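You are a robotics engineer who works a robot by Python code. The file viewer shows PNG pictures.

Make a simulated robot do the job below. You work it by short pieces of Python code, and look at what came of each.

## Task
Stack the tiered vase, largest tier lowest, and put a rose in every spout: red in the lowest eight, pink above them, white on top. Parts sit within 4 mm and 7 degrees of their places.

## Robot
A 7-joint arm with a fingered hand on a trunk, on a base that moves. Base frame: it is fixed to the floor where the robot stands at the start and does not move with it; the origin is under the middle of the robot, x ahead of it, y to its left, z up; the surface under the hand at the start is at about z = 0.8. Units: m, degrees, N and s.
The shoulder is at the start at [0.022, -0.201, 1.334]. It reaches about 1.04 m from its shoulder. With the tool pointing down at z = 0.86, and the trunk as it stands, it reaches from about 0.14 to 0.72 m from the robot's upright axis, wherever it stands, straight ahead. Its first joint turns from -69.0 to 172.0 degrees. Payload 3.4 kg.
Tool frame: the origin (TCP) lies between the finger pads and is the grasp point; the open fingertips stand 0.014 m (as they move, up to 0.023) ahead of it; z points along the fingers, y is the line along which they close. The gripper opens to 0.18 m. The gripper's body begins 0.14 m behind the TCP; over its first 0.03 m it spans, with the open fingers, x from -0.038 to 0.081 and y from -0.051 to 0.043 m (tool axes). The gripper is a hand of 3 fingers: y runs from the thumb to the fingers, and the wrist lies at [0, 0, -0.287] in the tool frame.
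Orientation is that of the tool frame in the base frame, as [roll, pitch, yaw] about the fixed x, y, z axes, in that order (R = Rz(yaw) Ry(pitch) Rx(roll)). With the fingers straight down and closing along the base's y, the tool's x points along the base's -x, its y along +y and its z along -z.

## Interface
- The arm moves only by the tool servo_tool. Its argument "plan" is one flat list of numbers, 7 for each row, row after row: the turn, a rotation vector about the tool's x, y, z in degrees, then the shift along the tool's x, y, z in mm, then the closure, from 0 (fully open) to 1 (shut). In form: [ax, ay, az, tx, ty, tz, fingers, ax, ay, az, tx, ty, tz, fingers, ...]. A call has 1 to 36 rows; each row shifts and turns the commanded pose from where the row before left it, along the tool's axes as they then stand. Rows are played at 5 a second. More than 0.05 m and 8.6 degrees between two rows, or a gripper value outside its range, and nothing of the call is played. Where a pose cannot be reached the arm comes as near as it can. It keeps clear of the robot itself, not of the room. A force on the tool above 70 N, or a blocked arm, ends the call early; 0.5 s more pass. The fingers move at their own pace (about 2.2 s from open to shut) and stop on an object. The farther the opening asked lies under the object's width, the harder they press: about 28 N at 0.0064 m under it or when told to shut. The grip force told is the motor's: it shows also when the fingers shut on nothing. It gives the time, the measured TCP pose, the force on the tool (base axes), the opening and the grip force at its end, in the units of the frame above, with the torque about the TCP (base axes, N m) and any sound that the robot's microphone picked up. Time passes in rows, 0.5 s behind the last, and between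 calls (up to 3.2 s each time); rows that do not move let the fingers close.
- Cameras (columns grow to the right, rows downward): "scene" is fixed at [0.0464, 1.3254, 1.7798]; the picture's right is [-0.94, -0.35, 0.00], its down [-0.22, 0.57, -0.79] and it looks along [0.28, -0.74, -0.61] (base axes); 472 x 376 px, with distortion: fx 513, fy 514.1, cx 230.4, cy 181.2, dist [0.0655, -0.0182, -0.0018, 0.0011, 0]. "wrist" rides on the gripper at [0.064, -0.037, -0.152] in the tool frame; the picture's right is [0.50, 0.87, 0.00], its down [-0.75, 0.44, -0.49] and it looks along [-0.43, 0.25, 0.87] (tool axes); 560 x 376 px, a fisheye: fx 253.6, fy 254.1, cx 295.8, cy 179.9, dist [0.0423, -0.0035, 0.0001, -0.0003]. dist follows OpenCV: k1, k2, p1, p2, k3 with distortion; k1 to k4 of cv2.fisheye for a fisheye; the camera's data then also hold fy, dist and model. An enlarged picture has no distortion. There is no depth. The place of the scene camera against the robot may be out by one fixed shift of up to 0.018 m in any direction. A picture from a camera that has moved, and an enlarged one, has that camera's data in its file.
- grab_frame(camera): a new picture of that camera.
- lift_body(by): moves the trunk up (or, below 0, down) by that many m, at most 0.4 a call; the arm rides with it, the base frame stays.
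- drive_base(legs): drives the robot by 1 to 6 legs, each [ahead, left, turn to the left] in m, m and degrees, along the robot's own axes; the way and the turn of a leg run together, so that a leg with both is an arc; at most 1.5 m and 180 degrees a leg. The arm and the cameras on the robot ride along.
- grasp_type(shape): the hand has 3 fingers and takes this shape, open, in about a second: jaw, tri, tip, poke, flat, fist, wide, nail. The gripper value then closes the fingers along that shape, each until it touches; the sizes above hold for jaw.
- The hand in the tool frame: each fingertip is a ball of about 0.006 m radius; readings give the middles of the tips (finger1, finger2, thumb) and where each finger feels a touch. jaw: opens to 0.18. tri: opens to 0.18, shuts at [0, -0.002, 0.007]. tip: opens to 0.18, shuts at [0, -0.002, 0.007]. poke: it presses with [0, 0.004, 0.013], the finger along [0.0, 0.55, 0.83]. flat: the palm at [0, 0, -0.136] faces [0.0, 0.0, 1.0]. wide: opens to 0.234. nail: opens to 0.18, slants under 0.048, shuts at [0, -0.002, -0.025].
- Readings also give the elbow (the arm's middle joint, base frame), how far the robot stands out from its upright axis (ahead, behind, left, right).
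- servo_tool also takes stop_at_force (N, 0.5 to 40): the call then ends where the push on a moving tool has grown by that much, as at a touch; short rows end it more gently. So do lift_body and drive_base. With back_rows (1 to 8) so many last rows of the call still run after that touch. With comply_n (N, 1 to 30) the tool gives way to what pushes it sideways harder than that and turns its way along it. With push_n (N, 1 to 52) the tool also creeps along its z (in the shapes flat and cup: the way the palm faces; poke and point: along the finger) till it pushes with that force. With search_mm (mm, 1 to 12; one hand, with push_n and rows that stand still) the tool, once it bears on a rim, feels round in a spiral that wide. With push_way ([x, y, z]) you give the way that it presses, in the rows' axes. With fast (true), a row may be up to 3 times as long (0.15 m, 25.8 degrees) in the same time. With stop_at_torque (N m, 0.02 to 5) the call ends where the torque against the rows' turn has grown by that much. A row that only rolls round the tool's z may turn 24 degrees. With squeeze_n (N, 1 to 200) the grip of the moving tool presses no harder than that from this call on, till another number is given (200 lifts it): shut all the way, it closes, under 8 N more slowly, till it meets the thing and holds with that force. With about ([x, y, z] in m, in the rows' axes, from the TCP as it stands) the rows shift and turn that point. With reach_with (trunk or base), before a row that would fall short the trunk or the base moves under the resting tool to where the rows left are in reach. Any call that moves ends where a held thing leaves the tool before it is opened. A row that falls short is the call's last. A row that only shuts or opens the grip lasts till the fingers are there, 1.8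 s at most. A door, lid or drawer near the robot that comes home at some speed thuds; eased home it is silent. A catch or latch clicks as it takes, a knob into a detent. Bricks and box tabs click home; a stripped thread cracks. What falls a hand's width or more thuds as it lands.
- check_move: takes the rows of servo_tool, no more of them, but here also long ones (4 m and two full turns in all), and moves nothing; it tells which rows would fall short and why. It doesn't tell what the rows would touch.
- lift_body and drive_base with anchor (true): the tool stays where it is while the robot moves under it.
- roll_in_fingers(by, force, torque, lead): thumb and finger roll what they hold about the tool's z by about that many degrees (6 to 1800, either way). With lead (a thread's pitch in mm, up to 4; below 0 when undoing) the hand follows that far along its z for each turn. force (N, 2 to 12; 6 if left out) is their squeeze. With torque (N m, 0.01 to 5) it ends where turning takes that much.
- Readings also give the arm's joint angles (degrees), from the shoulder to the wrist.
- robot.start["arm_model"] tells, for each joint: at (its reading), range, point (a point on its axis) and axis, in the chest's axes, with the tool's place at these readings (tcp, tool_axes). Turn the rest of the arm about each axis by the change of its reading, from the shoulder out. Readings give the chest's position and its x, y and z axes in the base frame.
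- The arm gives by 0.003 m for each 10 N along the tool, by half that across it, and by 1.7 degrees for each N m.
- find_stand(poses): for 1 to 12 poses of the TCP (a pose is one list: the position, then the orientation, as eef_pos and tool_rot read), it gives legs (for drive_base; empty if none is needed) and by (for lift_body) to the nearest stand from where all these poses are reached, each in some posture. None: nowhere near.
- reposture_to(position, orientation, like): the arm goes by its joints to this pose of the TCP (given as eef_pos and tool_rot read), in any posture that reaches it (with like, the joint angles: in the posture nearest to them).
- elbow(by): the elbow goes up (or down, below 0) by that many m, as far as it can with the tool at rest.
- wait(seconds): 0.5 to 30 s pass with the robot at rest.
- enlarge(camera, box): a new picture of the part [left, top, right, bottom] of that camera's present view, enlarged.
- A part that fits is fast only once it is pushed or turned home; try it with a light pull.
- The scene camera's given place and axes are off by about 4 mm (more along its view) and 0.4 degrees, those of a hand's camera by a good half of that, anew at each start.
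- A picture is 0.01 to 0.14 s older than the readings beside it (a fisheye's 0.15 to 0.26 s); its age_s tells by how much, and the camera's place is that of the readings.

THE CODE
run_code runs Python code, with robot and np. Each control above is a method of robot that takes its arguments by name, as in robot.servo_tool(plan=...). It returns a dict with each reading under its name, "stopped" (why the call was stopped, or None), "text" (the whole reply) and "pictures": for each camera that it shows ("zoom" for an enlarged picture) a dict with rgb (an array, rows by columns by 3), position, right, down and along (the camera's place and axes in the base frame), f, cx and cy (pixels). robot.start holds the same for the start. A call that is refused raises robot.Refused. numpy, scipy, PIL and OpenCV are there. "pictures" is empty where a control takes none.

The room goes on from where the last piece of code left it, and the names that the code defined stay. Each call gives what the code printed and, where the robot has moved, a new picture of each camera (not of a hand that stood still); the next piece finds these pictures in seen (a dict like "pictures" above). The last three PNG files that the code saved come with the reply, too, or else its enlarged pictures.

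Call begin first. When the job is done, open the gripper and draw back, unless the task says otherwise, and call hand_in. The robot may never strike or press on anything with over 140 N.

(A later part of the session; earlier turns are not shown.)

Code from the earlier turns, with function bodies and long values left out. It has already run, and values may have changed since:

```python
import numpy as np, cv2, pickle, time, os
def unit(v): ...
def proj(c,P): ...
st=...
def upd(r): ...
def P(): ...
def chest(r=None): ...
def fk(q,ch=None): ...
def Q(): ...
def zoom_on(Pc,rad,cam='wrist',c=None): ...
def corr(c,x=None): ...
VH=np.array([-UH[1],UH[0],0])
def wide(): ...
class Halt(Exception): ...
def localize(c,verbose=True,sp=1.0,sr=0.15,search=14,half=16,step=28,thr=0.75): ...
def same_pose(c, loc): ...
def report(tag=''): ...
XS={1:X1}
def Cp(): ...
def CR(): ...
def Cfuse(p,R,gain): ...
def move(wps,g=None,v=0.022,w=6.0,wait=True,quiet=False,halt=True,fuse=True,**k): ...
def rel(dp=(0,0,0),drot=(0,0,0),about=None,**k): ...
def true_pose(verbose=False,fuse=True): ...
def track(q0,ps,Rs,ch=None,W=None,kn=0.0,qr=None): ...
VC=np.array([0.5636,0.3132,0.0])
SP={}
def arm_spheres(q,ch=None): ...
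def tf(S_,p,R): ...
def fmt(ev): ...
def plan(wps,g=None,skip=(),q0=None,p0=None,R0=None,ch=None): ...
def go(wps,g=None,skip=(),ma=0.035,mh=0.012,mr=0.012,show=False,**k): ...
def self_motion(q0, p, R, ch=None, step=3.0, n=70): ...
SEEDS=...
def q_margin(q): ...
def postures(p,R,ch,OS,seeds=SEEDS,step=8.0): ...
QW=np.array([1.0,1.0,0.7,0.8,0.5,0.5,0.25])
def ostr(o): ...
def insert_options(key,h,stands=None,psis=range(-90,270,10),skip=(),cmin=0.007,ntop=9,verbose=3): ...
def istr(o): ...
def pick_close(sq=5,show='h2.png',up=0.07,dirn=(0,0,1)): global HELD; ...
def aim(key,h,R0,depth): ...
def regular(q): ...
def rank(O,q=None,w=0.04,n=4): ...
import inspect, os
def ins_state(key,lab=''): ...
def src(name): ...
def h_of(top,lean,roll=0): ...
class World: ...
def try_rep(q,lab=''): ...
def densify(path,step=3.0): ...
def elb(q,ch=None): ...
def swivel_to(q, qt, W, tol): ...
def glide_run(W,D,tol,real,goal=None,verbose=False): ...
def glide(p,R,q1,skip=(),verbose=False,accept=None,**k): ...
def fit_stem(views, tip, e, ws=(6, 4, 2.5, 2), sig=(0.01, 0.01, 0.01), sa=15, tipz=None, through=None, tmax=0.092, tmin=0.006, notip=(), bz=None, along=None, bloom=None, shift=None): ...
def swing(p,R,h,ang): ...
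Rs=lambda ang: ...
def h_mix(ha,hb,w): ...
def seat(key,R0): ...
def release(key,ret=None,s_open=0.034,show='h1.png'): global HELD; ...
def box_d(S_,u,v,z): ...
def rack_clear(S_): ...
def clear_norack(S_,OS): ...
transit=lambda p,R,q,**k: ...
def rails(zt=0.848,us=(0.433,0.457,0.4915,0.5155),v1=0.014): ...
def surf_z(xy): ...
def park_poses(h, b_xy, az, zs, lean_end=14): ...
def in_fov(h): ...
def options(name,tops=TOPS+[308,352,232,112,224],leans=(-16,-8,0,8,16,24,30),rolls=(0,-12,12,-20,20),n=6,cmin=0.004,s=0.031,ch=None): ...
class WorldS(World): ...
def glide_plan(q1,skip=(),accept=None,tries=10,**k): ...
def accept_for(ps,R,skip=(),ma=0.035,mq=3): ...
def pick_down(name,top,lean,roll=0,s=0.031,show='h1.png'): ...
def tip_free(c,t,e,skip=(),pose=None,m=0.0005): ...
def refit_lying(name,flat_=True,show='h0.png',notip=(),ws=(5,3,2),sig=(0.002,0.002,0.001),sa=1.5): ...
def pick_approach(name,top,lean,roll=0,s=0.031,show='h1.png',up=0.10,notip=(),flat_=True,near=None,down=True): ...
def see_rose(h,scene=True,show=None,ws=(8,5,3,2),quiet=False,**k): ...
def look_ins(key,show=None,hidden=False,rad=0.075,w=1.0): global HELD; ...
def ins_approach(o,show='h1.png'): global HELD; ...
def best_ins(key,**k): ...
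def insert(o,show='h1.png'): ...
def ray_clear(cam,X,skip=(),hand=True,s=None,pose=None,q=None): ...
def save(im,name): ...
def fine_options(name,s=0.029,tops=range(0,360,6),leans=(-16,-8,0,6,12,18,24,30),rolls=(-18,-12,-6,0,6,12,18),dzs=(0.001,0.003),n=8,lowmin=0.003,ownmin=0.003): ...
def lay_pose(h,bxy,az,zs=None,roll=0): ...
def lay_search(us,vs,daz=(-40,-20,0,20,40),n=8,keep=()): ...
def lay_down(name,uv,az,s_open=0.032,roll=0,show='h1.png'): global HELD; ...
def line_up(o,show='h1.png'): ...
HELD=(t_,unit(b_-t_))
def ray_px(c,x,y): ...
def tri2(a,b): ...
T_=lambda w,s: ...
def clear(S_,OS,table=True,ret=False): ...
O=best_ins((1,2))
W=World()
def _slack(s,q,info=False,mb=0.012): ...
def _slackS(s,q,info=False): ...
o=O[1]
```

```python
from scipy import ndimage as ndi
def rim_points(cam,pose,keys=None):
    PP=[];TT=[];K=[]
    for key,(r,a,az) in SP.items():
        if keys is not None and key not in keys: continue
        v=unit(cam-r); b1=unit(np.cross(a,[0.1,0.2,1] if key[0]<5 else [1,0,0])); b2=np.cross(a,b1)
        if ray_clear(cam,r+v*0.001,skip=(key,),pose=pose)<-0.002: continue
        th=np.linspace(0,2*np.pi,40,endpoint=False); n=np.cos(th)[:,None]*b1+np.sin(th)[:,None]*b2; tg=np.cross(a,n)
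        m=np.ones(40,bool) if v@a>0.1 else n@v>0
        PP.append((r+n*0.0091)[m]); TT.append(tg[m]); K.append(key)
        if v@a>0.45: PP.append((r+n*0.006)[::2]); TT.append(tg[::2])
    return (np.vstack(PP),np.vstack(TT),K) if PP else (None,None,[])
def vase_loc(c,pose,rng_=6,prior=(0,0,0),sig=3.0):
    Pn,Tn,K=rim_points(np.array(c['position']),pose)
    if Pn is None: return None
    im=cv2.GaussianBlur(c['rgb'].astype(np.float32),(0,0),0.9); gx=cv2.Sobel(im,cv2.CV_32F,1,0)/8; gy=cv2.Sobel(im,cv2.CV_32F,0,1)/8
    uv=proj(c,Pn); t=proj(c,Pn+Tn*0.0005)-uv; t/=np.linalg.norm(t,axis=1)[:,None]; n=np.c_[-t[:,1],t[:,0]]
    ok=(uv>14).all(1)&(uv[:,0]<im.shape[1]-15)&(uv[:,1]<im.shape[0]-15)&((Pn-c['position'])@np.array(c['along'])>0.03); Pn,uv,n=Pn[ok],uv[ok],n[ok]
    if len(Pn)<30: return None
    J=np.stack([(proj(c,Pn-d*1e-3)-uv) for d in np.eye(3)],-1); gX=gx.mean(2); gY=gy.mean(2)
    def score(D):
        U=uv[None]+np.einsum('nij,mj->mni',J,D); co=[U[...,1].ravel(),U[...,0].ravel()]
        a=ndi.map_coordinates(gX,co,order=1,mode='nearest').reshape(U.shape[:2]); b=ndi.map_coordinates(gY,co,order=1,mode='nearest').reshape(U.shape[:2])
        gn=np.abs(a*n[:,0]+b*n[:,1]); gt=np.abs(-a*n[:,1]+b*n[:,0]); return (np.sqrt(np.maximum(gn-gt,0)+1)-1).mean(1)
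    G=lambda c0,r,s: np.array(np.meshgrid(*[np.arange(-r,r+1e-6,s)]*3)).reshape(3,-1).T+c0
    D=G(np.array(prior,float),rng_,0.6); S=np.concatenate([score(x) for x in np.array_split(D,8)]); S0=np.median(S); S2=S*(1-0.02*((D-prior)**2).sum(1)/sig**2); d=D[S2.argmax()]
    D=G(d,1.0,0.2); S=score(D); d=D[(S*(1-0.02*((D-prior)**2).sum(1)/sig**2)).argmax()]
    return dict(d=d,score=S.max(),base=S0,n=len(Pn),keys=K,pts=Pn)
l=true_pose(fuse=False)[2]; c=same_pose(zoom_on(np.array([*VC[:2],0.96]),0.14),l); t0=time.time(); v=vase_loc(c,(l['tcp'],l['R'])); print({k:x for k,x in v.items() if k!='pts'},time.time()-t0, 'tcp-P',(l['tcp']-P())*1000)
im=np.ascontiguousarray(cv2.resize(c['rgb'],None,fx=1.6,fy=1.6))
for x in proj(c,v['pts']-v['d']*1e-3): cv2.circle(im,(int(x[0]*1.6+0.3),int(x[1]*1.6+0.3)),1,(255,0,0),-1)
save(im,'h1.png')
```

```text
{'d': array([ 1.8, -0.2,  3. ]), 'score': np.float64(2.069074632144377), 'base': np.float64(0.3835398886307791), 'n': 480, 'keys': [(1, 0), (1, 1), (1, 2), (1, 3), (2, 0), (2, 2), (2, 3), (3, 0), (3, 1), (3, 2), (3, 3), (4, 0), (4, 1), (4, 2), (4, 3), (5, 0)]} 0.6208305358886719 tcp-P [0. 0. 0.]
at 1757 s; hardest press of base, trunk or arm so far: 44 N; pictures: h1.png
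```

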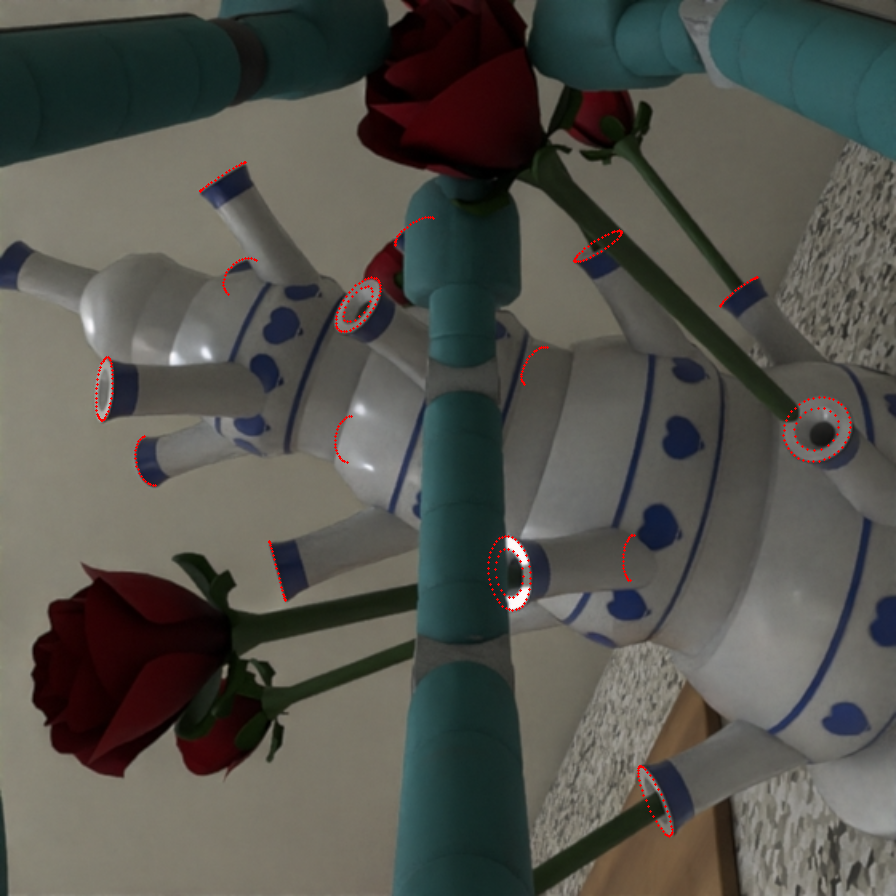

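```python
def true_pose(verbose=False,fuse=True):
    l=localize(wide(),verbose=verbose)
    if l['nloc']<=30:
        l0=l
        if l['nloc']>0: l=corr(wide())
        try:
            z=float(np.clip(l['tcp'][2]-0.04,0.93,1.07)); c=same_pose(zoom_on(np.array([*VC[:2],z]),0.14),l); v=vase_loc(c,(l['tcp'],l['R']),prior=st.bias*1000)
        except Exception as ex: v=None
        if v is not None and v['n']>120 and v['score']>2.5*v['base'] and v['score']>1.0 and np.linalg.norm(l['tcp'][:2]-VC[:2])<0.3:
            l=dict(l); l['position']=np.array(l['position'])+v['d']*1e-3; l['tcp']=l['tcp']+v['d']*1e-3; l['d']=np.r_[v['d'],0,0,0]; l['nloc']=999
        else: l=l0
    if l['nloc']>15:
        st.bias=0.75*st.bias+0.25*l['d'][:3]*1e-3
        if fuse: Cfuse(l['tcp'],l['R'],0.2)
    return l['tcp'],l['R'],l
key=o['key']; st.bias=np.array([0.0018,0.0,0.002]); st.C=None
tp,tR,l=true_pose(); print(l['nloc'],l['d'],Cp()-P())
m=look_ins(key,w=0.3)
for i in range(3):
    move(aim(key,HELD,o['R'],-0.005),v=0.003,quiet=True,stop_at_force=2); m=look_ins(key,'h1.png',w=0.25)
    if m['lat']<0.002: break
```

```text
999 [ 2. -0.  3.  0.  0.  0.] [0.002 0.    0.003]
   tip 8.0 mm out, off [1.  2.1 1.9] (3.0), at rim 3.0, angle 0.7 | res 0.05 n [33, 26] tips [1, 0] sd [0.5 0.4 0.3] sh [-0. -0. -0.] loc 999 h [-43.  124.1  24.1]
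   tip 4.0 mm out, off [1.2 0.1 0.5] (1.3), at rim 1.3, angle 0.7 | res 0.07 n [31, 25] tips [1, 0] sd [0.6 0.5 0.4] sh [-0. -0. -0.] loc 65 h [-42.7 122.1  26.2]
at 1760 s; hardest press of base, trunk or arm so far: 44 N; pictures: scene, wrist, h1.png
```

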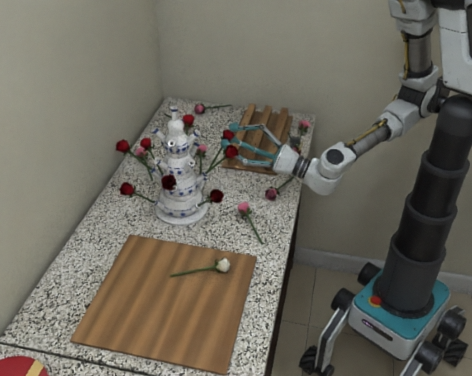

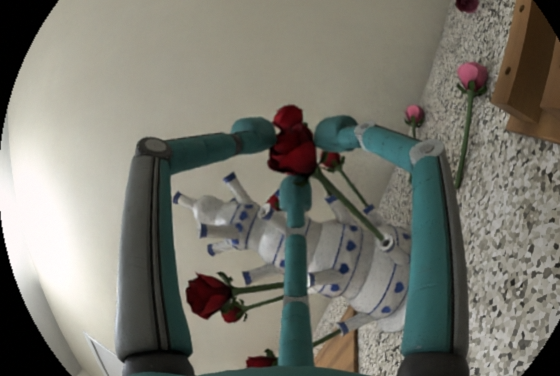

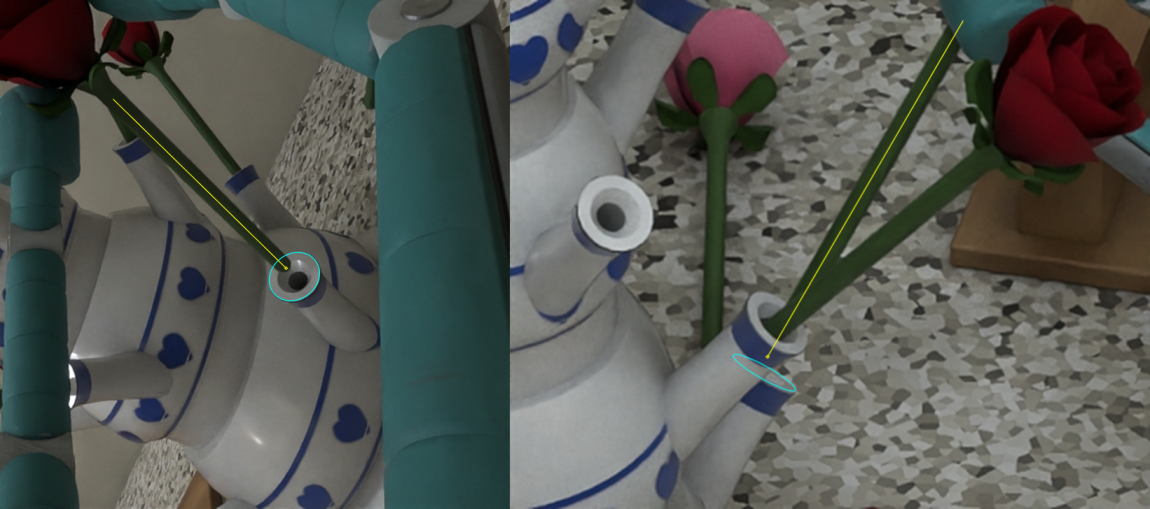

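```python
insert(o)
OP={n:options(n,n=2) for n in ['P5','P6','P7','P8','P1','P2','P3','P4']}
```

```text
hand clear 28 P6
  enter depth 11.9 lat 2.0 ang 0.4 Fax 0.33 Flat 0.17 w 0.0347 
   tip -11.1 mm out, off [ 1.  -0.6  0. ] (1.2), at rim 1.1, angle 0.3 | res 0.05 n [27, 20] tips [0, 0] sd [0.7 0.6 0.8] sh [-0.1 -0.  -0. ] loc 999 h [-43.  123.9  23.2]
  in depth 27.4 lat 2.8 ang 0.4 Fax -0.25 Flat 0.26 w 0.0347 
  seat 33 False depth 31.9 lat 0.3 ang 0.5 Fax 2.16 Flat 0.22 w 0.0349 
   retreat 70: hand 28 arm 103
back t 1781.1 p [0.411, 0.1862, 0.9287] F [0.13, 0.19, -0.13] w 0.0577 gf 0.0 q [-21, -10, 1, 96, 61, 72, 126] elb(-0.03 -0.08 1.05)   
   placed (1, 2) angle 4.7 tilt 43.5 res 0.03 n [7, 13] sd [0.9 1.  1.2 0.8 0.9] loc 999
   P5 29 top 22 lean 8 roll 20: 13 rose@22 (low 4 own 12 vis 6) fov 222 | posture 19 arm 77 q [-26, 47, 14, 123, -138, 76, 19]
   P5 29 top 278 lean 16 roll 20: 17 rose@22 (low 3 own 14 vis 7) fov 204 | posture 23 arm 89 q [-25, 25, 31, 120, -135, 82, 94]
   P6 31 top 12 lean 16 roll -12: 22 P5 (low 5 own 11 vis 10) fov 215 | posture 20 arm 132 q [53, 64, -86, 126, 67, -95, 138]
   P6 31 top 22 lean 8 roll 0: 26 P5 (low 7 own 13 vis 5) fov 217 | posture 18 arm 123 q [2, 67, -29, 131, 61, -93, 109]
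   P7 29 top 2 lean 24 roll -12: 15 rack (low 3 own 8 vis 9) fov 216 | posture 7 arm 93 q [-40, -4, 4, 142, -28, -106, 31]
   P7 29 top 12 lean 24 roll -20: 15 rack (low 3 own 12 vis 9) fov 207 | posture 8 arm 79 q [-48, -8, 0, 141, -37, -92, 27]
   P8 30 top 278 lean 8 roll 12: 16 rack (low 7 own 13 vis 5) fov 216 | posture 6 arm 101 q [-46, -17, 76, 138, 49, -92, -95]
   P8 30 top 288 lean 8 roll 12: 19 rack (low 6 own 9 vis 9) fov 229 | posture 6 arm 101 q [-46, -17, 76, 138, 49, -92, -105]
   P1 29 top 278 lean 0 roll 12: 14 backwall (low 5 own 12 vis 3) fov 229 | posture 18 arm 77 q [47, 26, 85, 65, 146, 88, 20]
   P1 28 top 288 lean -8 roll 12: 14 backwall (low 4 own 8 vis 5) fov 256 | posture 20 arm 75 q [45, 19, 81, 74, 144, 84, 13]
   P2 31 top 288 lean 16 roll 12: 22 rack (low 5 own 11 vis 11) fov 216 | posture 24 arm 76 q [-25, 32, 50, 105, 54, -91, -93]
   P2 31 top 12 lean 16 roll -12: 43 rack (low 5 own 11 vis 10) fov 215 | posture 24 arm 75 q [-18, 76, -3, 46, -69, 79, -16]
   P3 31 top 278 lean 8 roll 0: 25 backwall (low 7 own 13 vis 5) fov 219 | posture 20 arm 78 q [-28, 70, 25, 53, 75, -83, 148]
   P3 31 top 288 lean 8 roll 0: 23 backwall (low 7 own 9 vis 9) fov 231 | posture 19 arm 77 q [-26, 69, 26, 52, 72, -85, 138]
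   P4 31 top 288 lean 16 roll 12: 55 P3 (low 5 own 11 vis 11) fov 216 | posture 18 arm 72 q [-13, 52, 21, 82, 34, -97, 54]
   P4 31 top 12 lean 16 roll -12: 46 P3 (low 5 own 11 vis 10) fov 215 | posture 28 arm 96 q [-21, 31, 51, 98, 30, -87, -44]
at 1781 s; hardest press of base, trunk or arm so far: 44 N; pictures: scene, wrist, h1.png
```

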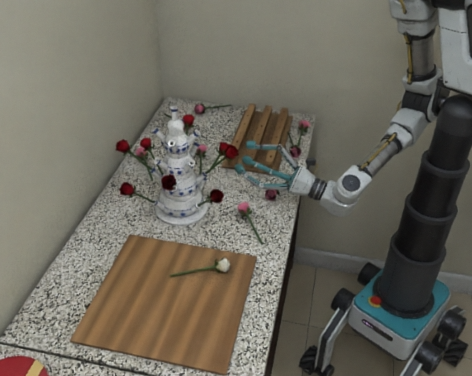

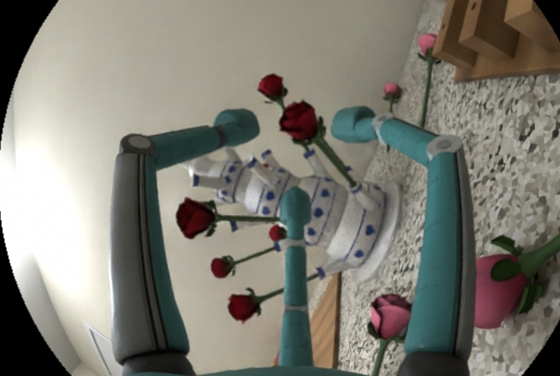

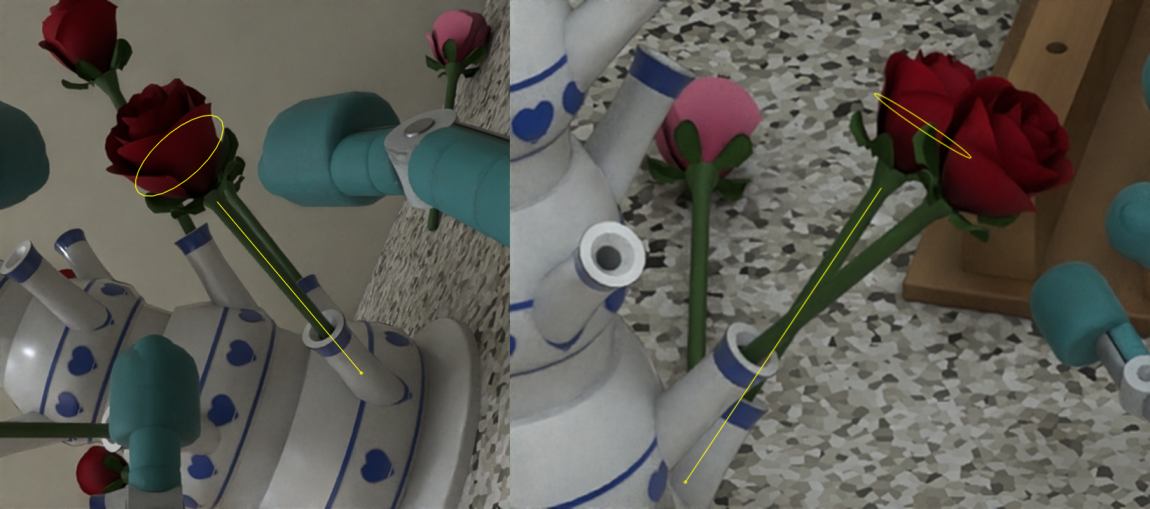

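```python
def choose(name,keys,n=5,**k):
    import io,contextlib
    with contextlib.redirect_stdout(io.StringIO()): OP=options(name,n=n,**k)
    out=[]
    for x in OP:
        b=x['b']; dq=np.linalg.norm((b[2]-Q())*QW)
        for key in keys:
            O=insert_options(key,x['h'],skip=(name,),verbose=0,ntop=12)
            if not O: continue
            with contextlib.redirect_stdout(io.StringIO()): rank(O,q=b[2],w=0.05)
            out.append((x['sc']+min(b[1],18)*0.6-0.04*dq+O[0]['s2'],x,O[0]))
    out.sort(key=lambda t:-t[0])
    for s_,x,o_ in out[:4]: print('%.0f'%s_,name,ostr(x),'posture %.0f'%x['b'][1],x['b'][2].round(0).astype(int).tolist(),'\n      ->',istr(o_))
    return out
C5=choose('P5',[(3,0),(3,1)]); C1=choose('P1',[(3,0),(3,1),(3,3)])
```

```text
74 P5 top 22 lean 8 roll 20: 13 rose@22 (low 4 own 12 vis 6) posture 19 [-26, 47, 14, 123, -138, 76, 19] 
      -> (3, 1) stand None psi -10 score 43: hand 28 spout42, posture 22 arm 157, scene 25, q [-18, 1, -4, 124, -55, -35, 84]
73 P5 top 288 lean 0 roll 12: 16 rose@22 (low 4 own 8 vis 7) posture 18 [-7, 55, -20, 131, 35, -91, -39] 
      -> (3, 1) stand None psi 70 score 42: hand 24 spout42, posture 28 arm 145, scene 14, q [8, 49, 15, 114, 87, -87, 111]
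73 P5 top 278 lean 0 roll 12: 17 rose@22 (low 4 own 12 vis 3) posture 18 [-7, 55, -20, 131, 35, -91, -29] 
      -> (3, 1) stand None psi -30 score 43: hand 33 rose@22, posture 22 arm 148, scene 12, q [-16, 7, -7, 127, 96, 44, 34]
72 P5 top 278 lean 16 roll 20: 17 rose@22 (low 3 own 14 vis 7) posture 23 [-25, 25, 31, 120, -135, 82, 94] 
      -> (3, 1) stand None psi -10 score 43: hand 37 spout42, posture 20 arm 100, scene 25, q [-7, 32, -27, 126, -49, -72, -152]
76 P1 top 278 lean 0 roll 12: 14 backwall (low 5 own 12 vis 3) posture 18 [47, 26, 85, 65, 146, 88, 20] 
      -> (3, 3) stand None psi 80 score 43: hand 25 vase, posture 21 arm 126, scene 10, q [50, 6, 43, 87, 109, 94, 27]
73 P1 top 278 lean 0 roll 12: 14 backwall (low 5 own 12 vis 3) posture 18 [47, 26, 85, 65, 146, 88, 20] 
      -> (3, 1) stand None psi -40 score 43: hand 26 rose@22, posture 30 arm 180, scene 8, q [-10, 9, -17, 119, 85, 61, 43]
72 P1 top 288 lean -8 roll 12: 14 backwall (low 4 own 8 vis 5) posture 20 [45, 19, 81, 74, 144, 84, 13] 
      -> (3, 1) stand None psi -30 score 43: hand 28 rose@11, posture 21 arm 154, scene 8, q [-18, -2, -2, 123, 75, 30, 41]
71 P1 top 278 lean 0 roll 12: 14 backwall (low 5 own 12 vis 3) posture 18 [47, 26, 85, 65, 146, 88, 20] 
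      -> (3, 0) stand None psi 80 score 42: hand 25 vase, posture 19 arm 134, scene 4, q [41, 4, 27, 94, -9, -87, 153]
at 1781 s; hardest press of base, trunk or arm so far: 44 N; pictures: none, as the robot has not moved
```

```python
pick_approach('P5',288,0,12,show='h0.png')
```

```text
Traceback (most recent call last):
  File "code196", line 1, in <module>
    pick_approach('P5',288,0,12,show='h0.png')
    ~~~~~~~~~~~~~^^^^^^^^^^^^^^^^^^^^^^^^^^^^^
  File "code151", line 25, in pick_approach
    glide(p-R[:,2]*up,R,b[2],accept=accept_for(line(p-R[:,2]*up,p),R,(name,),ma=min(0.04,b[4]-0.008)))
    ~~~~~^^^^^^^^^^^^^^^^^^^^^^^^^^^^^^^^^^^^^^^^^^^^^^^^^^^^^^^^^^^^^^^^^^^^^^^^^^^^^^^^^^^^^^^^^^^^^
  File "code127", line 66, in glide
    pl=glide_plan(q1,skip,accept,**k)
  File "code150", line 9, in glide_plan
    try: path=improve(WS,rrt(WS,q0,q1,seed=seed,iters=400),tolS,n=60,seed=seed)
                         ~~~^^^^^^^^^^^^^^^^^^^^^^^^^^^^^^
Halt: rrt ends (np.float64(-0.05896845321431498), 'body') (np.float64(0.007013096309822192), 'hand rose@22')
at 1782 s; hardest press of base, trunk or arm so far: 44 N; pictures: scene, wrist
```

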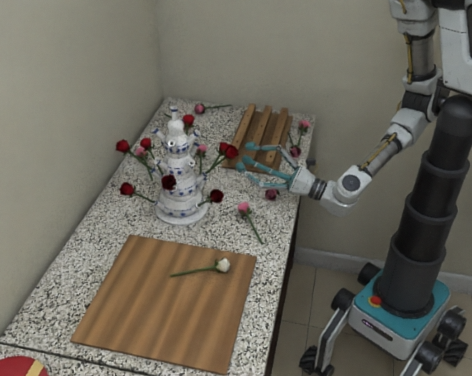

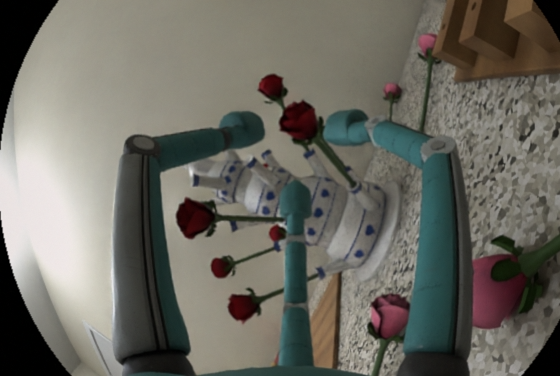

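```python
W=World(); M=self_motion(Q(),*fk(Q())[:2],chest(),4.0,14); print(Q(),elb(Q()))
for q in M[::2]: print(q.round(0),elb(q).round(3),W.slack(q,True))
for d in ([0.03,-0.08,0.06],[0,-0.05,0.1],[0.0,0,0.1]):
    ev=plan([(Cp()+d,CR())]); print(d,fmt(ev),W.slack(ev['qs'][-1],True))
```

```text
[-20.6 -10.5   1.   96.   61.   71.7 125.7] [-0.0229 -0.0882  1.05  ]
[-16.  17. -27.  97.  87. 100. 118.] [ 0.142 -0.127  1.049] (np.float64(0.00561130112160943), 'hand P6')
[-17.  13. -22.  97.  83.  96. 118.] [ 0.118 -0.128  1.047] (np.float64(0.005611301121591777), 'hand P6')
[-19.   9. -18.  97.  80.  92. 119.] [ 0.093 -0.128  1.045] (np.float64(0.005611301121579426), 'hand P6')
[-20.   5. -14.  97.  76.  88. 119.] [ 0.068 -0.124  1.044] (np.float64(0.005611301121572376), 'hand P6')
[-20.   1. -10.  97.  73.  83. 121.] [ 0.044 -0.119  1.044] (np.float64(0.0056113011215706), 'hand P6')
[-21.  -3.  -7.  97.  69.  79. 122.] [ 0.02  -0.111  1.045] (np.float64(0.0056113011215706), 'hand P6')
[-21.  -7.  -3.  96.  65.  75. 124.] [-0.002 -0.1    1.047] (np.float64(-0.0076070899719260406), 'body')
[-21. -10.   1.  96.  61.  72. 126.] [-0.023 -0.088  1.05 ] (np.float64(-0.03096845321431498), 'body')
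[-20. -14.   5.  96.  57.  68. 128.] [-0.042 -0.074  1.054] (np.float64(-0.05405232116294596), 'body')
[-19. -18.   9.  95.  52.  65. 130.] [-0.059 -0.059  1.058] (np.float64(-0.07662772518355515), 'body')
[-18. -21.  12.  94.  48.  62. 133.] [-0.074 -0.043  1.063] (np.float64(-0.09847992427325108), 'body')
[0.03, -0.08, 0.06] arm 129 table@0, hand 18 rose@12@4, rose 1000 @0, ikerr 0.2, q [-32, -9, 6, 114, 67, 63, 122] marg [34, 13, 141, 30, 97, 44, 47] (np.float64(0.0019955444378596393), 'hand rose@12')
[0, -0.05, 0.1] arm 132 table@0, hand 38 P6@0, rose 1000 @0, ikerr 0.2, q [-32, -13, 3, 120, 65, 62, 115] marg [34, 10, 144, 24, 99, 44, 47] (np.float64(-0.016759181213813517), 'body')
[0.0, 0, 0.1] arm 132 table@0, hand 21 rose@22@5, rose 1000 @0, ikerr 0.2, q [-26, -14, 1, 116, 64, 62, 112] marg [40, 9, 146, 28, 100, 44, 47] (np.float64(-0.03875737406947674), 'body')
at 1782 s; hardest press of base, trunk or arm so far: 44 N; pictures: none, as the robot has not moved
```

```python
C_=st.C; r=upd(robot.elbow(by=-0.02)); st.C=None; report('elbow'); print(W.slack(Q(),True))
go((Cp()+[0.0,-0.06,0.08],CR()),v=0.015,show=True); print(W.slack(Q(),True),WorldS().slack(Q(),True))
```

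```text
elbow t 1782.7 p [0.4114, 0.1859, 0.9282] F [-0.2, -0.3, 0.1] w 0.0496 gf 0.0 q [-21, -1, -8, 97, 71, 81, 121] elb(0.02 -0.12 1.04)   
(np.float64(0.005531212590242834), 'hand P6')
   plan: arm 129 sidewall@7, hand 36 rose@12@3, rose 1000 @0, ikerr 0.2, q [-33, 1, -6, 118, 74, 76, 113] marg [33, 23, 139, 26, 90, 35, 52]
err [3.  0.3 3.5] [-0.   0.2  0.1] t 1786.3 p [0.4101, 0.1257, 1.0071] F [-0.04, 0.07, 0.26] w 0.0496 gf 0.1 q [-33, 2, -7, 118, 73, 77, 114] elb(-0.01 -0.19 1.08)   
(np.float64(0.01657849357263142), 'wall') (np.float64(0.0027665544447090934), 'body')
at 1786 s; hardest press of base, trunk or arm so far: 44 N; pictures: scene, wrist
```

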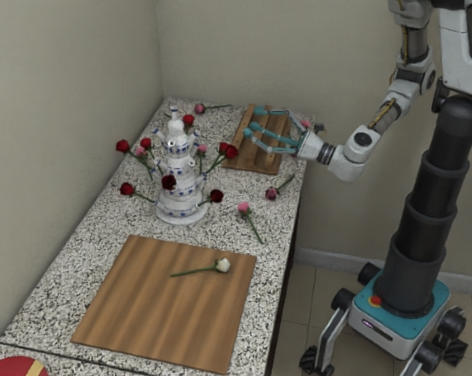

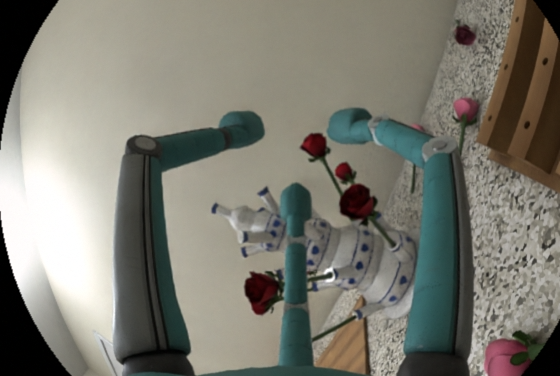

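```python
def body_clear(q,ch):
    B=arm_spheres(q,ch)[4:]; L=(B[:,:3]-ch[0])@ch[1]
    return (np.linalg.norm(np.stack([np.maximum(0,np.abs(L[:,0])-0.03),np.maximum(0,np.abs(L[:,1])-np.where(L[:,2]>-0.3,0.08,0.0)),np.maximum(0,L[:,2]-0.3)]),axis=0)-0.085-B[:,3]).min()
def best_posture(ps,R,ch,OS,near=None,wn=0.05,top=10,step=8,cap=18):
    L=postures(ps[-1],R,ch,OS,seeds=([near] if near is not None else [])+SEEDS,step=step); out=[]
    L=[(min(t[0],(t[2]*1000-25)/2,(body_clear(t[1],ch)*1000-25)/2),)+tuple(t[1:]) for t in L]
    dist=lambda q: 0 if near is None else np.linalg.norm((q-near)*QW)
    L.sort(key=lambda t:-(min(t[0],cap)-wn*dist(t[1])-(20 if t[0]<5 else 0)))
    pick=[]
    for t in L:
        if all(np.abs(t[1]-u[1]).max()>10 for u in pick): pick.append(t)
        if len(pick)>=top: break
    for sc_,q,c,n in pick:
        qs,bad=track(q,ps[::-1],[R]*len(ps),ch)
        if bad>0.002: continue
        cl=min(clear(arm_spheres(a,ch),OS)[0] for a in qs[::2]); m=np.array([q_margin(a) for a in qs]).min(0)
        sc2=min((cl*1000-25)/2,m[[0,1,2,4,5,6]].min(),m[3]+5,qs[:,3].min()-10,np.abs(qs[:,1]-90).min()+10,40,(body_clear(qs[-1],ch)*1000-25)/2)
        out.append((min(sc2,cap)-wn*dist(qs[-1])-(20 if sc2<5 else 0),sc2,qs[-1],q,cl))
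    return max(out,key=lambda t:t[0]) if out else None
pick_approach('P5',288,0,12,show='h0.png')
```

```text
plan 0: 3 legs 50 steps worst 2 []
glide(27s) t 1803.0 p [0.3686, 0.2618, 0.9184] F [0.27, 0.17, -0.14] w 0.0496 gf 0.0 q [-7, 55, -21, 132, 34, -91, -38] elb(0.35 -0.18 1.18)   
   refit: bloom shift [-0.2 -0.   0.7] no tip in () {'res': 0.05, 'n': [29, 29], 'tips': [1, 1], 'sd': array([0.2, 0.3, 0.3, 0.1, 0.2]), 'wid': 5.7, 'sh': array([ 0.1,  0.1, -0.1])} loc 291
   clear 16 rose@22 low 5 own 8
err [2.  0.3 1.9] [ 0.1  0.1 -0.2] t 1810.9 p [0.382, 0.2739, 0.824] F [-0.1, -0.17, -0.15] w 0.0496 gf 0.2 q [-6, 49, -27, 118, 27, -81, -42] elb(0.32 -0.17 1.15)   
   off by [-0.5 -0.5 -0.8] loc 184
at 1813 s; hardest press of base, trunk or arm so far: 44 N; pictures: scene, wrist, h0.png
```

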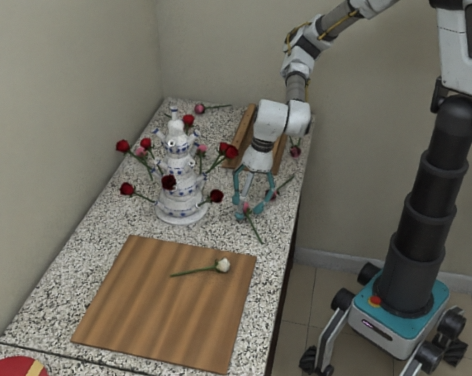

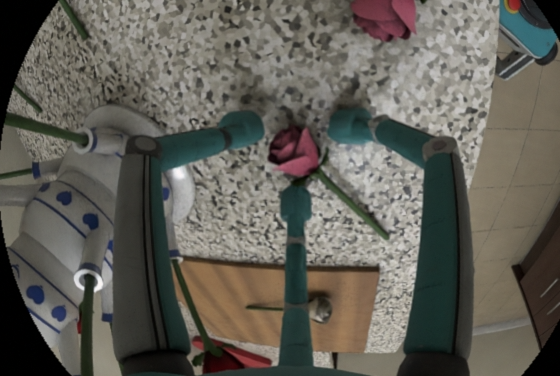

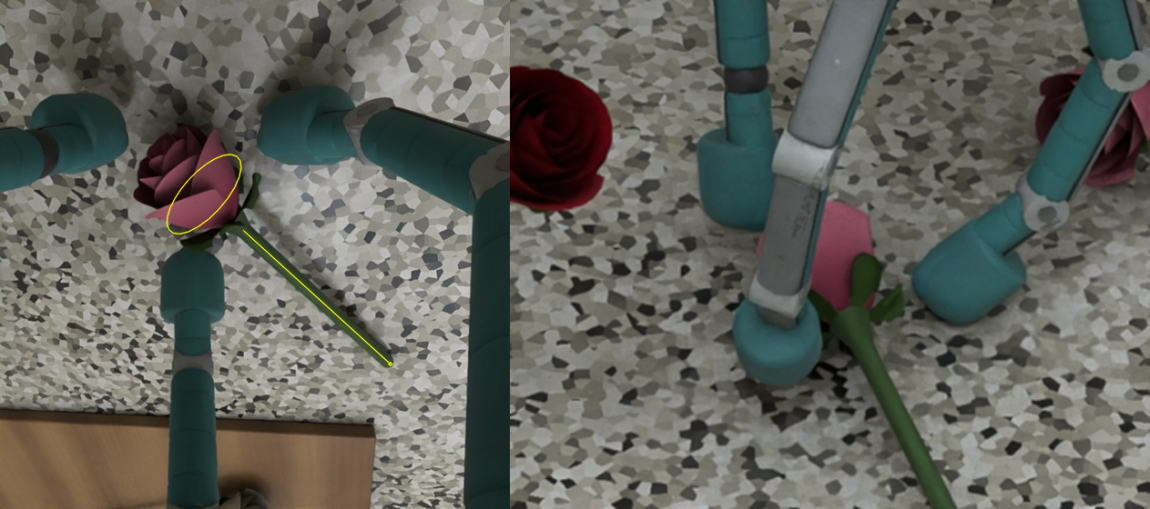

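```python
def seat(key,R0):
    move(aim(key,HELD,R0,0.027),v=0.002,quiet=True,stop_at_force=1.3,halt=False); s_=st.r['stopped']; d,fa=ins_state(key,'in')
    if s_ and d<0.029: raise Halt('stopped early')
    for dd in (0.0325,0.034,0.0355,0.037):
        move(aim(key,HELD,R0,dd),v=0.0008,quiet=True,stop_at_force=1.3,halt=False); s_=st.r['stopped']
        if s_: upd(robot.wait(seconds=0.6))
        d,fa=ins_state(key,'seat %.1f %s'%(dd*1000,bool(s_)))
        if (s_ and d>0.030) or fa>0.75: break
    else: raise Halt('no bottom')
    if d<0.0285: raise Halt('too shallow')
    if fa>2.2: rel(SP[key][1]*0.0005,v=0.001,quiet=True); ins_state(key,'ease')
    return d,fa
pick_close(dirn=-CR()[:,2],up=0.09,show=None)
O=best_ins((3,1)); o=O[0]
m=ins_approach(o)
```

```text
closed t 1816.6 p [0.3827, 0.2739, 0.8243] F [-0.04, -0.28, -0.31] w 0.0316 gf 5.2 q [-6, 49, -27, 118, 27, -81, -42] elb(0.32 -0.17 1.15)   touch 3
lifted t 1823.3 p [0.3695, 0.2618, 0.9129] F [0.29, 0.09, -0.09] w 0.0329 gf 5.2 q [-7, 54, -21, 131, 33, -91, -38] elb(0.34 -0.18 1.18)   touch 3
   rose in hand: tip [-36.4 126.5  18.1] bloom [-1.6  0.4  5.2] res 0.05 n [32, 32] tips [1, 1] sd [0.2 0.4 0.4] sh [-0.3 -0.  -0.1] loc 255
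    41 (3, 1) stand None psi -20 score 43: hand 36 rose@22, posture 36 arm 108, scene 13, q [-1, 48, -45, 113, -69, -77, -127]
    40 (3, 1) stand None psi -30 score 43: hand 37 rose@11, posture 29 arm 94, scene 10, q [5, 41, -49, 105, -74, -86, -125]
    40 (3, 1) stand None psi -40 score 43: hand 26 rose@11, posture 20 arm 72, scene 7, q [10, 36, -52, 97, -78, -95, -122]
     plan 0: 3 legs 32 steps worst 6 []
glide(34s) t 1839.7 p [0.4087, 0.398, 1.1359] F [0.25, 0.26, -0.37] w 0.0335 gf 3.6 q [2, 50, -49, 114, -68, -80, -126] elb(0.33 -0.14 1.15)   touch 3
   rose in hand: tip [-33.  127.7  15.5] bloom [0.3 0.9 4.7] res 0.1 n [31, 16] tips [1, 1] sd [0.5 0.3 0.4] sh [-0.4  0.  -0.2] loc 72
   tip 14.2 mm out, off [ 0.8  1.3 -0. ] (1.6), at rim 1.9, angle 1.3 | res 0.13 n [31, 17] tips [1, 1] sd [0.4 0.3 0.3] sh [-0.1  0.  -0.1] loc 62 h [-33.8 127.4  17.7]
   tip 6.3 mm out, off [1.3 1.5 0.3] (2.0), at rim 2.0, angle 0.4 | res 0.12 n [31, 20] tips [1, 1] sd [0.4 0.3 0.4] sh [0.3 0.  0.1] loc 56 h [-33.8 129.2  16.4]
at 1845 s; hardest press of base, trunk or arm so far: 44 N; pictures: scene, wrist, h1.png
```

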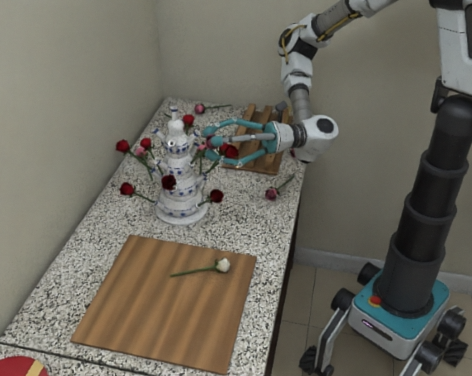

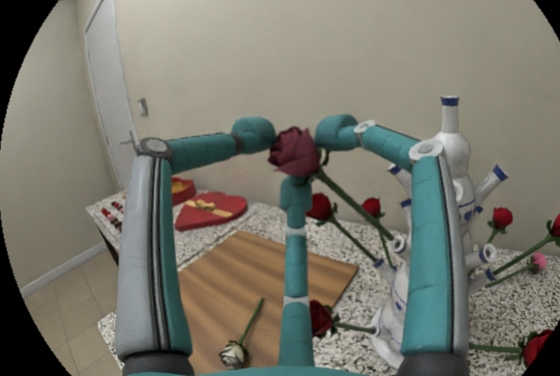

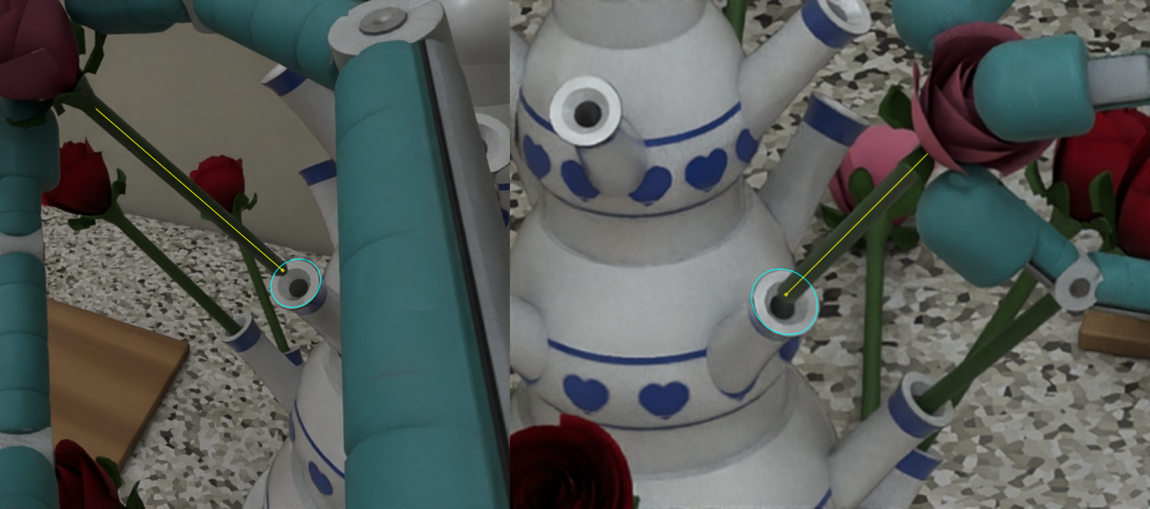

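```python
insert(o)
C1=choose('P1',[(3,0),(3,3)]); C6=choose('P6',[(3,0),(3,2)])
```

```text
hand clear 38 rose@22
  enter depth 12.2 lat 1.0 ang 0.2 Fax -0.02 Flat 0.16 w 0.0321 
   tip -12.0 mm out, off [-0.4 -1.1  0.2] (1.2), at rim 1.1, angle 0.6 | res 0.07 n [26, 14] tips [0, 0] sd [0.8 1.2 0.8] sh [ 0. -0.  0.] loc 56 h [-33.7 128.3  15.8]
  in depth 27.6 lat 1.3 ang 0.2 Fax -0.24 Flat 0.50 w 0.0322 
  seat 32.5 False depth 31.0 lat 0.6 ang 0.2 Fax -0.39 Flat 0.31 w 0.0322 
!! t 1858.2 p [0.4478, 0.3756, 1.0736] F [-1.0, 0.2, 1.5] w 0.0318 gf 5.4 q [-2, 53, -49, 104, -72, -77, -112] elb(0.34 -0.16 1.16) stopped in row 6: the force on the tool changed by as much a  touch 3
  seat 34.0 True depth 32.1 lat 0.4 ang 0.3 Fax 0.84 Flat 0.27 w 0.0318 
   retreat 70: hand 35 arm 106
back t 1869.4 p [0.3953, 0.3303, 1.0635] F [0.0, 0.29, 0.03] w 0.0555 gf 0.1 q [-8, 52, -51, 109, -77, -84, -114] elb(0.32 -0.19 1.16)   
   placed (3, 1) angle 5.7 tilt 42.8 res 0.07 n [21, 12] sd [1.  1.  1.  1.1 0.5] loc 34
77 P1 top 278 lean 0 roll 12: 14 backwall (low 5 own 12 vis 3) posture 23 [4, 58, 9, 70, 55, -79, -93] 
      -> (3, 0) stand None psi 80 score 42: hand 25 vase, posture 19 arm 123, scene 4, q [28, 53, -19, 102, 29, -74, -153]
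76 P1 top 278 lean 0 roll 12: 14 backwall (low 5 own 12 vis 3) posture 23 [4, 58, 9, 70, 55, -79, -93] 
      -> (3, 3) stand None psi 190 score 43: hand 26 spout43, posture 25 arm 59, scene 10, q [-24, 42, 33, 75, -28, 41, -75]
70 P1 top 270 lean 16 roll 20: 13 backwall (low 3 own 15 vis 4) posture 8 [-4, 63, 17, 58, 81, -69, -107] 
      -> (3, 3) stand None psi 120 score 43: hand 29 vase, posture 21 arm 151, scene 10, q [2, 53, 17, 111, 29, -94, -100]
69 P1 top 270 lean 16 roll 20: 13 backwall (low 3 own 15 vis 4) posture 8 [-4, 63, 17, 58, 81, -69, -107] 
      -> (3, 0) stand None psi 80 score 43: hand 36 spout40, posture 24 arm 140, scene 9, q [46, 51, -30, 90, 42, -89, -148]
78 P6 top 30 lean 8 roll 0: 36 rose@22 (low 7 own 16 vis 3) posture 18 [2, 67, -29, 131, 61, -94, 102] 
      -> (3, 0) stand None psi 90 score 43: hand 37 spout40, posture 31 arm 133, scene 12, q [33, 47, -9, 94, 41, -84, 75]
78 P6 top 22 lean 8 roll 0: 28 rose@22 (low 7 own 13 vis 5) posture 18 [2, 67, -29, 131, 61, -94, 110] 
      -> (3, 0) stand None psi 90 score 43: hand 30 spout40, posture 31 arm 133, scene 14, q [33, 47, -9, 94, 41, -84, 83]
77 P6 top 12 lean 16 roll -12: 47 rose@22 (low 5 own 11 vis 10) posture 18 [48, 63, -80, 127, 66, -97, 138] 
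      -> (3, 0) stand None psi 80 score 43: hand 26 spout40, posture 23 arm 136, scene 15, q [44, 47, -24, 89, 37, -92, 102]
77 P6 top 12 lean 8 roll 0: 19 rose@22 (low 7 own 9 vis 9) posture 18 [2, 67, -29, 131, 61, -94, 120] 
      -> (3, 0) stand None psi 100 score 42: hand 24 spout40, posture 33 arm 136, scene 18, q [34, 49, -6, 89, 54, -82, 84]
at 1869 s; hardest press of base, trunk or arm so far: 44 N; pictures: scene, wrist, h1.png
```

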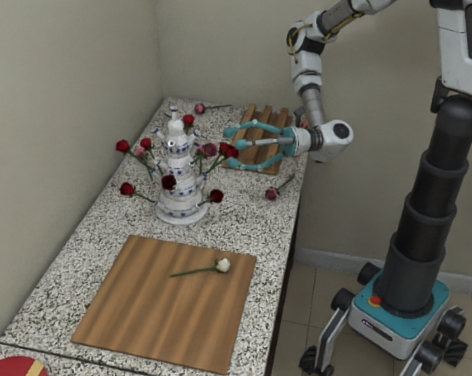

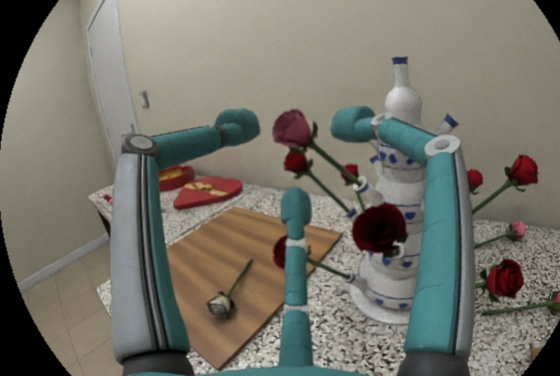

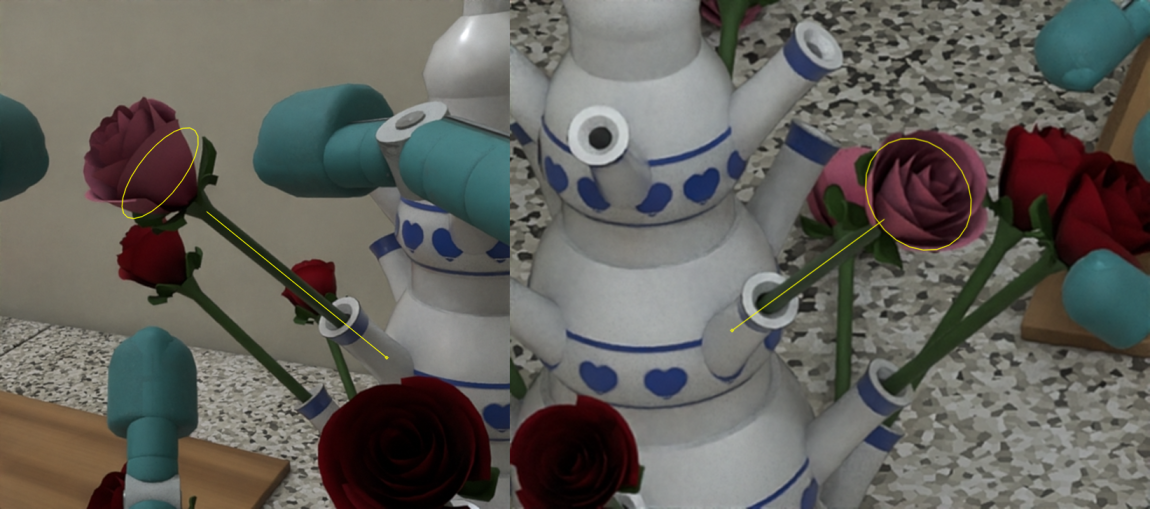

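```python
pick_approach('P6',22,8,0,show='h0.png')
```

```text
plan 0: 4 legs 48 steps worst -2 []
glide(39s) t 1892.4 p [0.3366, 0.1952, 0.9228] F [0.33, -0.36, -0.18] w 0.0499 gf 0.0 q [3, 69, -31, 133, 61, -92, 112] elb(0.40 -0.18 1.26)   
   refit: bloom shift [-0.2 -1.1 -0.1] no tip in () {'res': 0.05, 'n': [23, 29], 'tips': [1, 1], 'sd': array([0.2, 0.5, 0.4, 0.2, 0.2]), 'wid': 5.3, 'sh': array([-0.2,  0. , -0.1])} loc 270
   clear 28 rose@22 low 7 own 13
err [ 0.2  0.5 -0.1] [-0.1 -0.2  0.2] t 1900.2 p [0.3342, 0.181, 0.826] F [-0.41, -0.01, -0.05] w 0.0499 gf 0.1 q [-1, 62, -37, 123, 50, -84, 108] elb(0.38 -0.18 1.22)   
   off by [-0.5 -0.4 -0.1] loc 152
at 1900 s; hardest press of base, trunk or arm so far: 44 N; pictures: scene, wrist, h0.png
```

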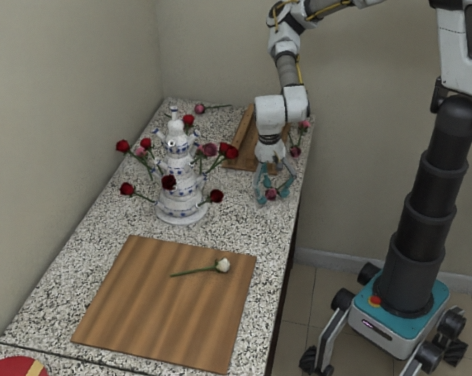

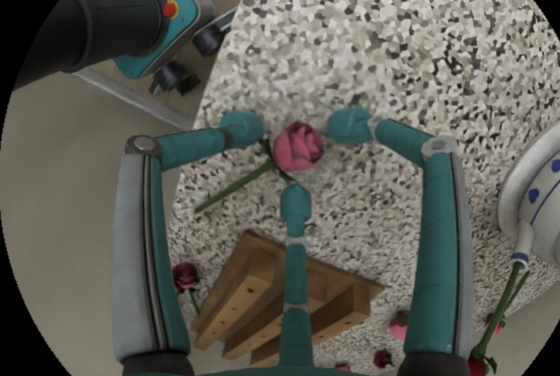

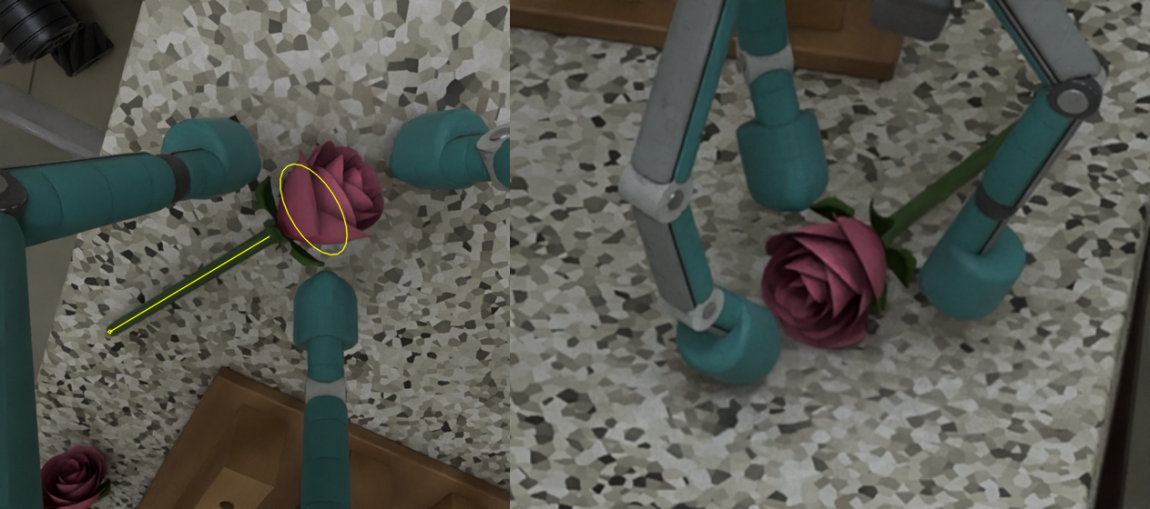

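```python
pick_close(dirn=-CR()[:,2],up=0.09,show=None)
O=best_ins((3,0)); o=O[0]
m=ins_approach(o)
```

```text
closed t 1903.5 p [0.3342, 0.1811, 0.8261] F [-0.28, 0.01, -0.19] w 0.036 gf 4.8 q [-1, 62, -37, 123, 50, -84, 108] elb(0.38 -0.18 1.22)   touch 3
lifted t 1910.0 p [0.3371, 0.1912, 0.9142] F [0.22, -0.01, -0.15] w 0.0358 gf 4.8 q [3, 68, -31, 132, 60, -92, 111] elb(0.40 -0.17 1.25)   touch 3
   rose in hand: tip [-116.7  -49.4   39.3] bloom [ 1.3 -1.1  7. ] res 0.05 n [32, 9] tips [1, 0] sd [0.2 1.2 1. ] sh [-0.2  0.1 -0.2] loc 229
    41 (3, 0) stand None psi 90 score 43: hand 29 spout40, posture 38 arm 130, scene 14, q [35, 58, -22, 95, 50, -75, 91]
    41 (3, 0) stand None psi 100 score 43: hand 33 spout40, posture 35 arm 132, scene 16, q [36, 60, -20, 91, 64, -71, 80]
    41 (3, 0) stand None psi 80 score 43: hand 25 vase, posture 36 arm 133, scene 12, q [39, 57, -30, 98, 39, -79, 103]
     plan 0: 2 legs 23 steps worst 6 []
glide(21s) t 1921.9 p [0.652, 0.4607, 1.1413] F [-0.35, 0.12, 0.09] w 0.0358 gf 4.9 q [32, 55, -16, 97, 47, -78, 90] elb(0.42 -0.06 1.24)   touch 3
   rose in hand: tip [-119.3  -48.8   41.7] bloom [-1.8 -0.3  8.3] res 0.05 n [32, 25] tips [1, 1] sd [0.3 0.4 1.8] sh [-5.2  0.1 -1.9] loc 314
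   tip 12.5 mm out, off [ 0.3  0.6 -0.6] (0.9), at rim 0.9, angle 0.2 | res 0.04 n [33, 19] tips [1, 1] sd [0.3 0.3 0.7] sh [-2.6 -0.2 -0.1] loc 303 h [-118.6  -50.2   42.2]
   tip 7.0 mm out, off [-1.2 -0.2  0.6] (1.4), at rim 1.4, angle 0.5 | res 0.04 n [33, 18] tips [1, 1] sd [0.2 0.2 0.6] sh [-0.2 -0.3  0.2] loc 311 h [-118.   -50.7   41.3]
at 1928 s; hardest press of base, trunk or arm so far: 44 N; pictures: scene, wrist, h1.png
```

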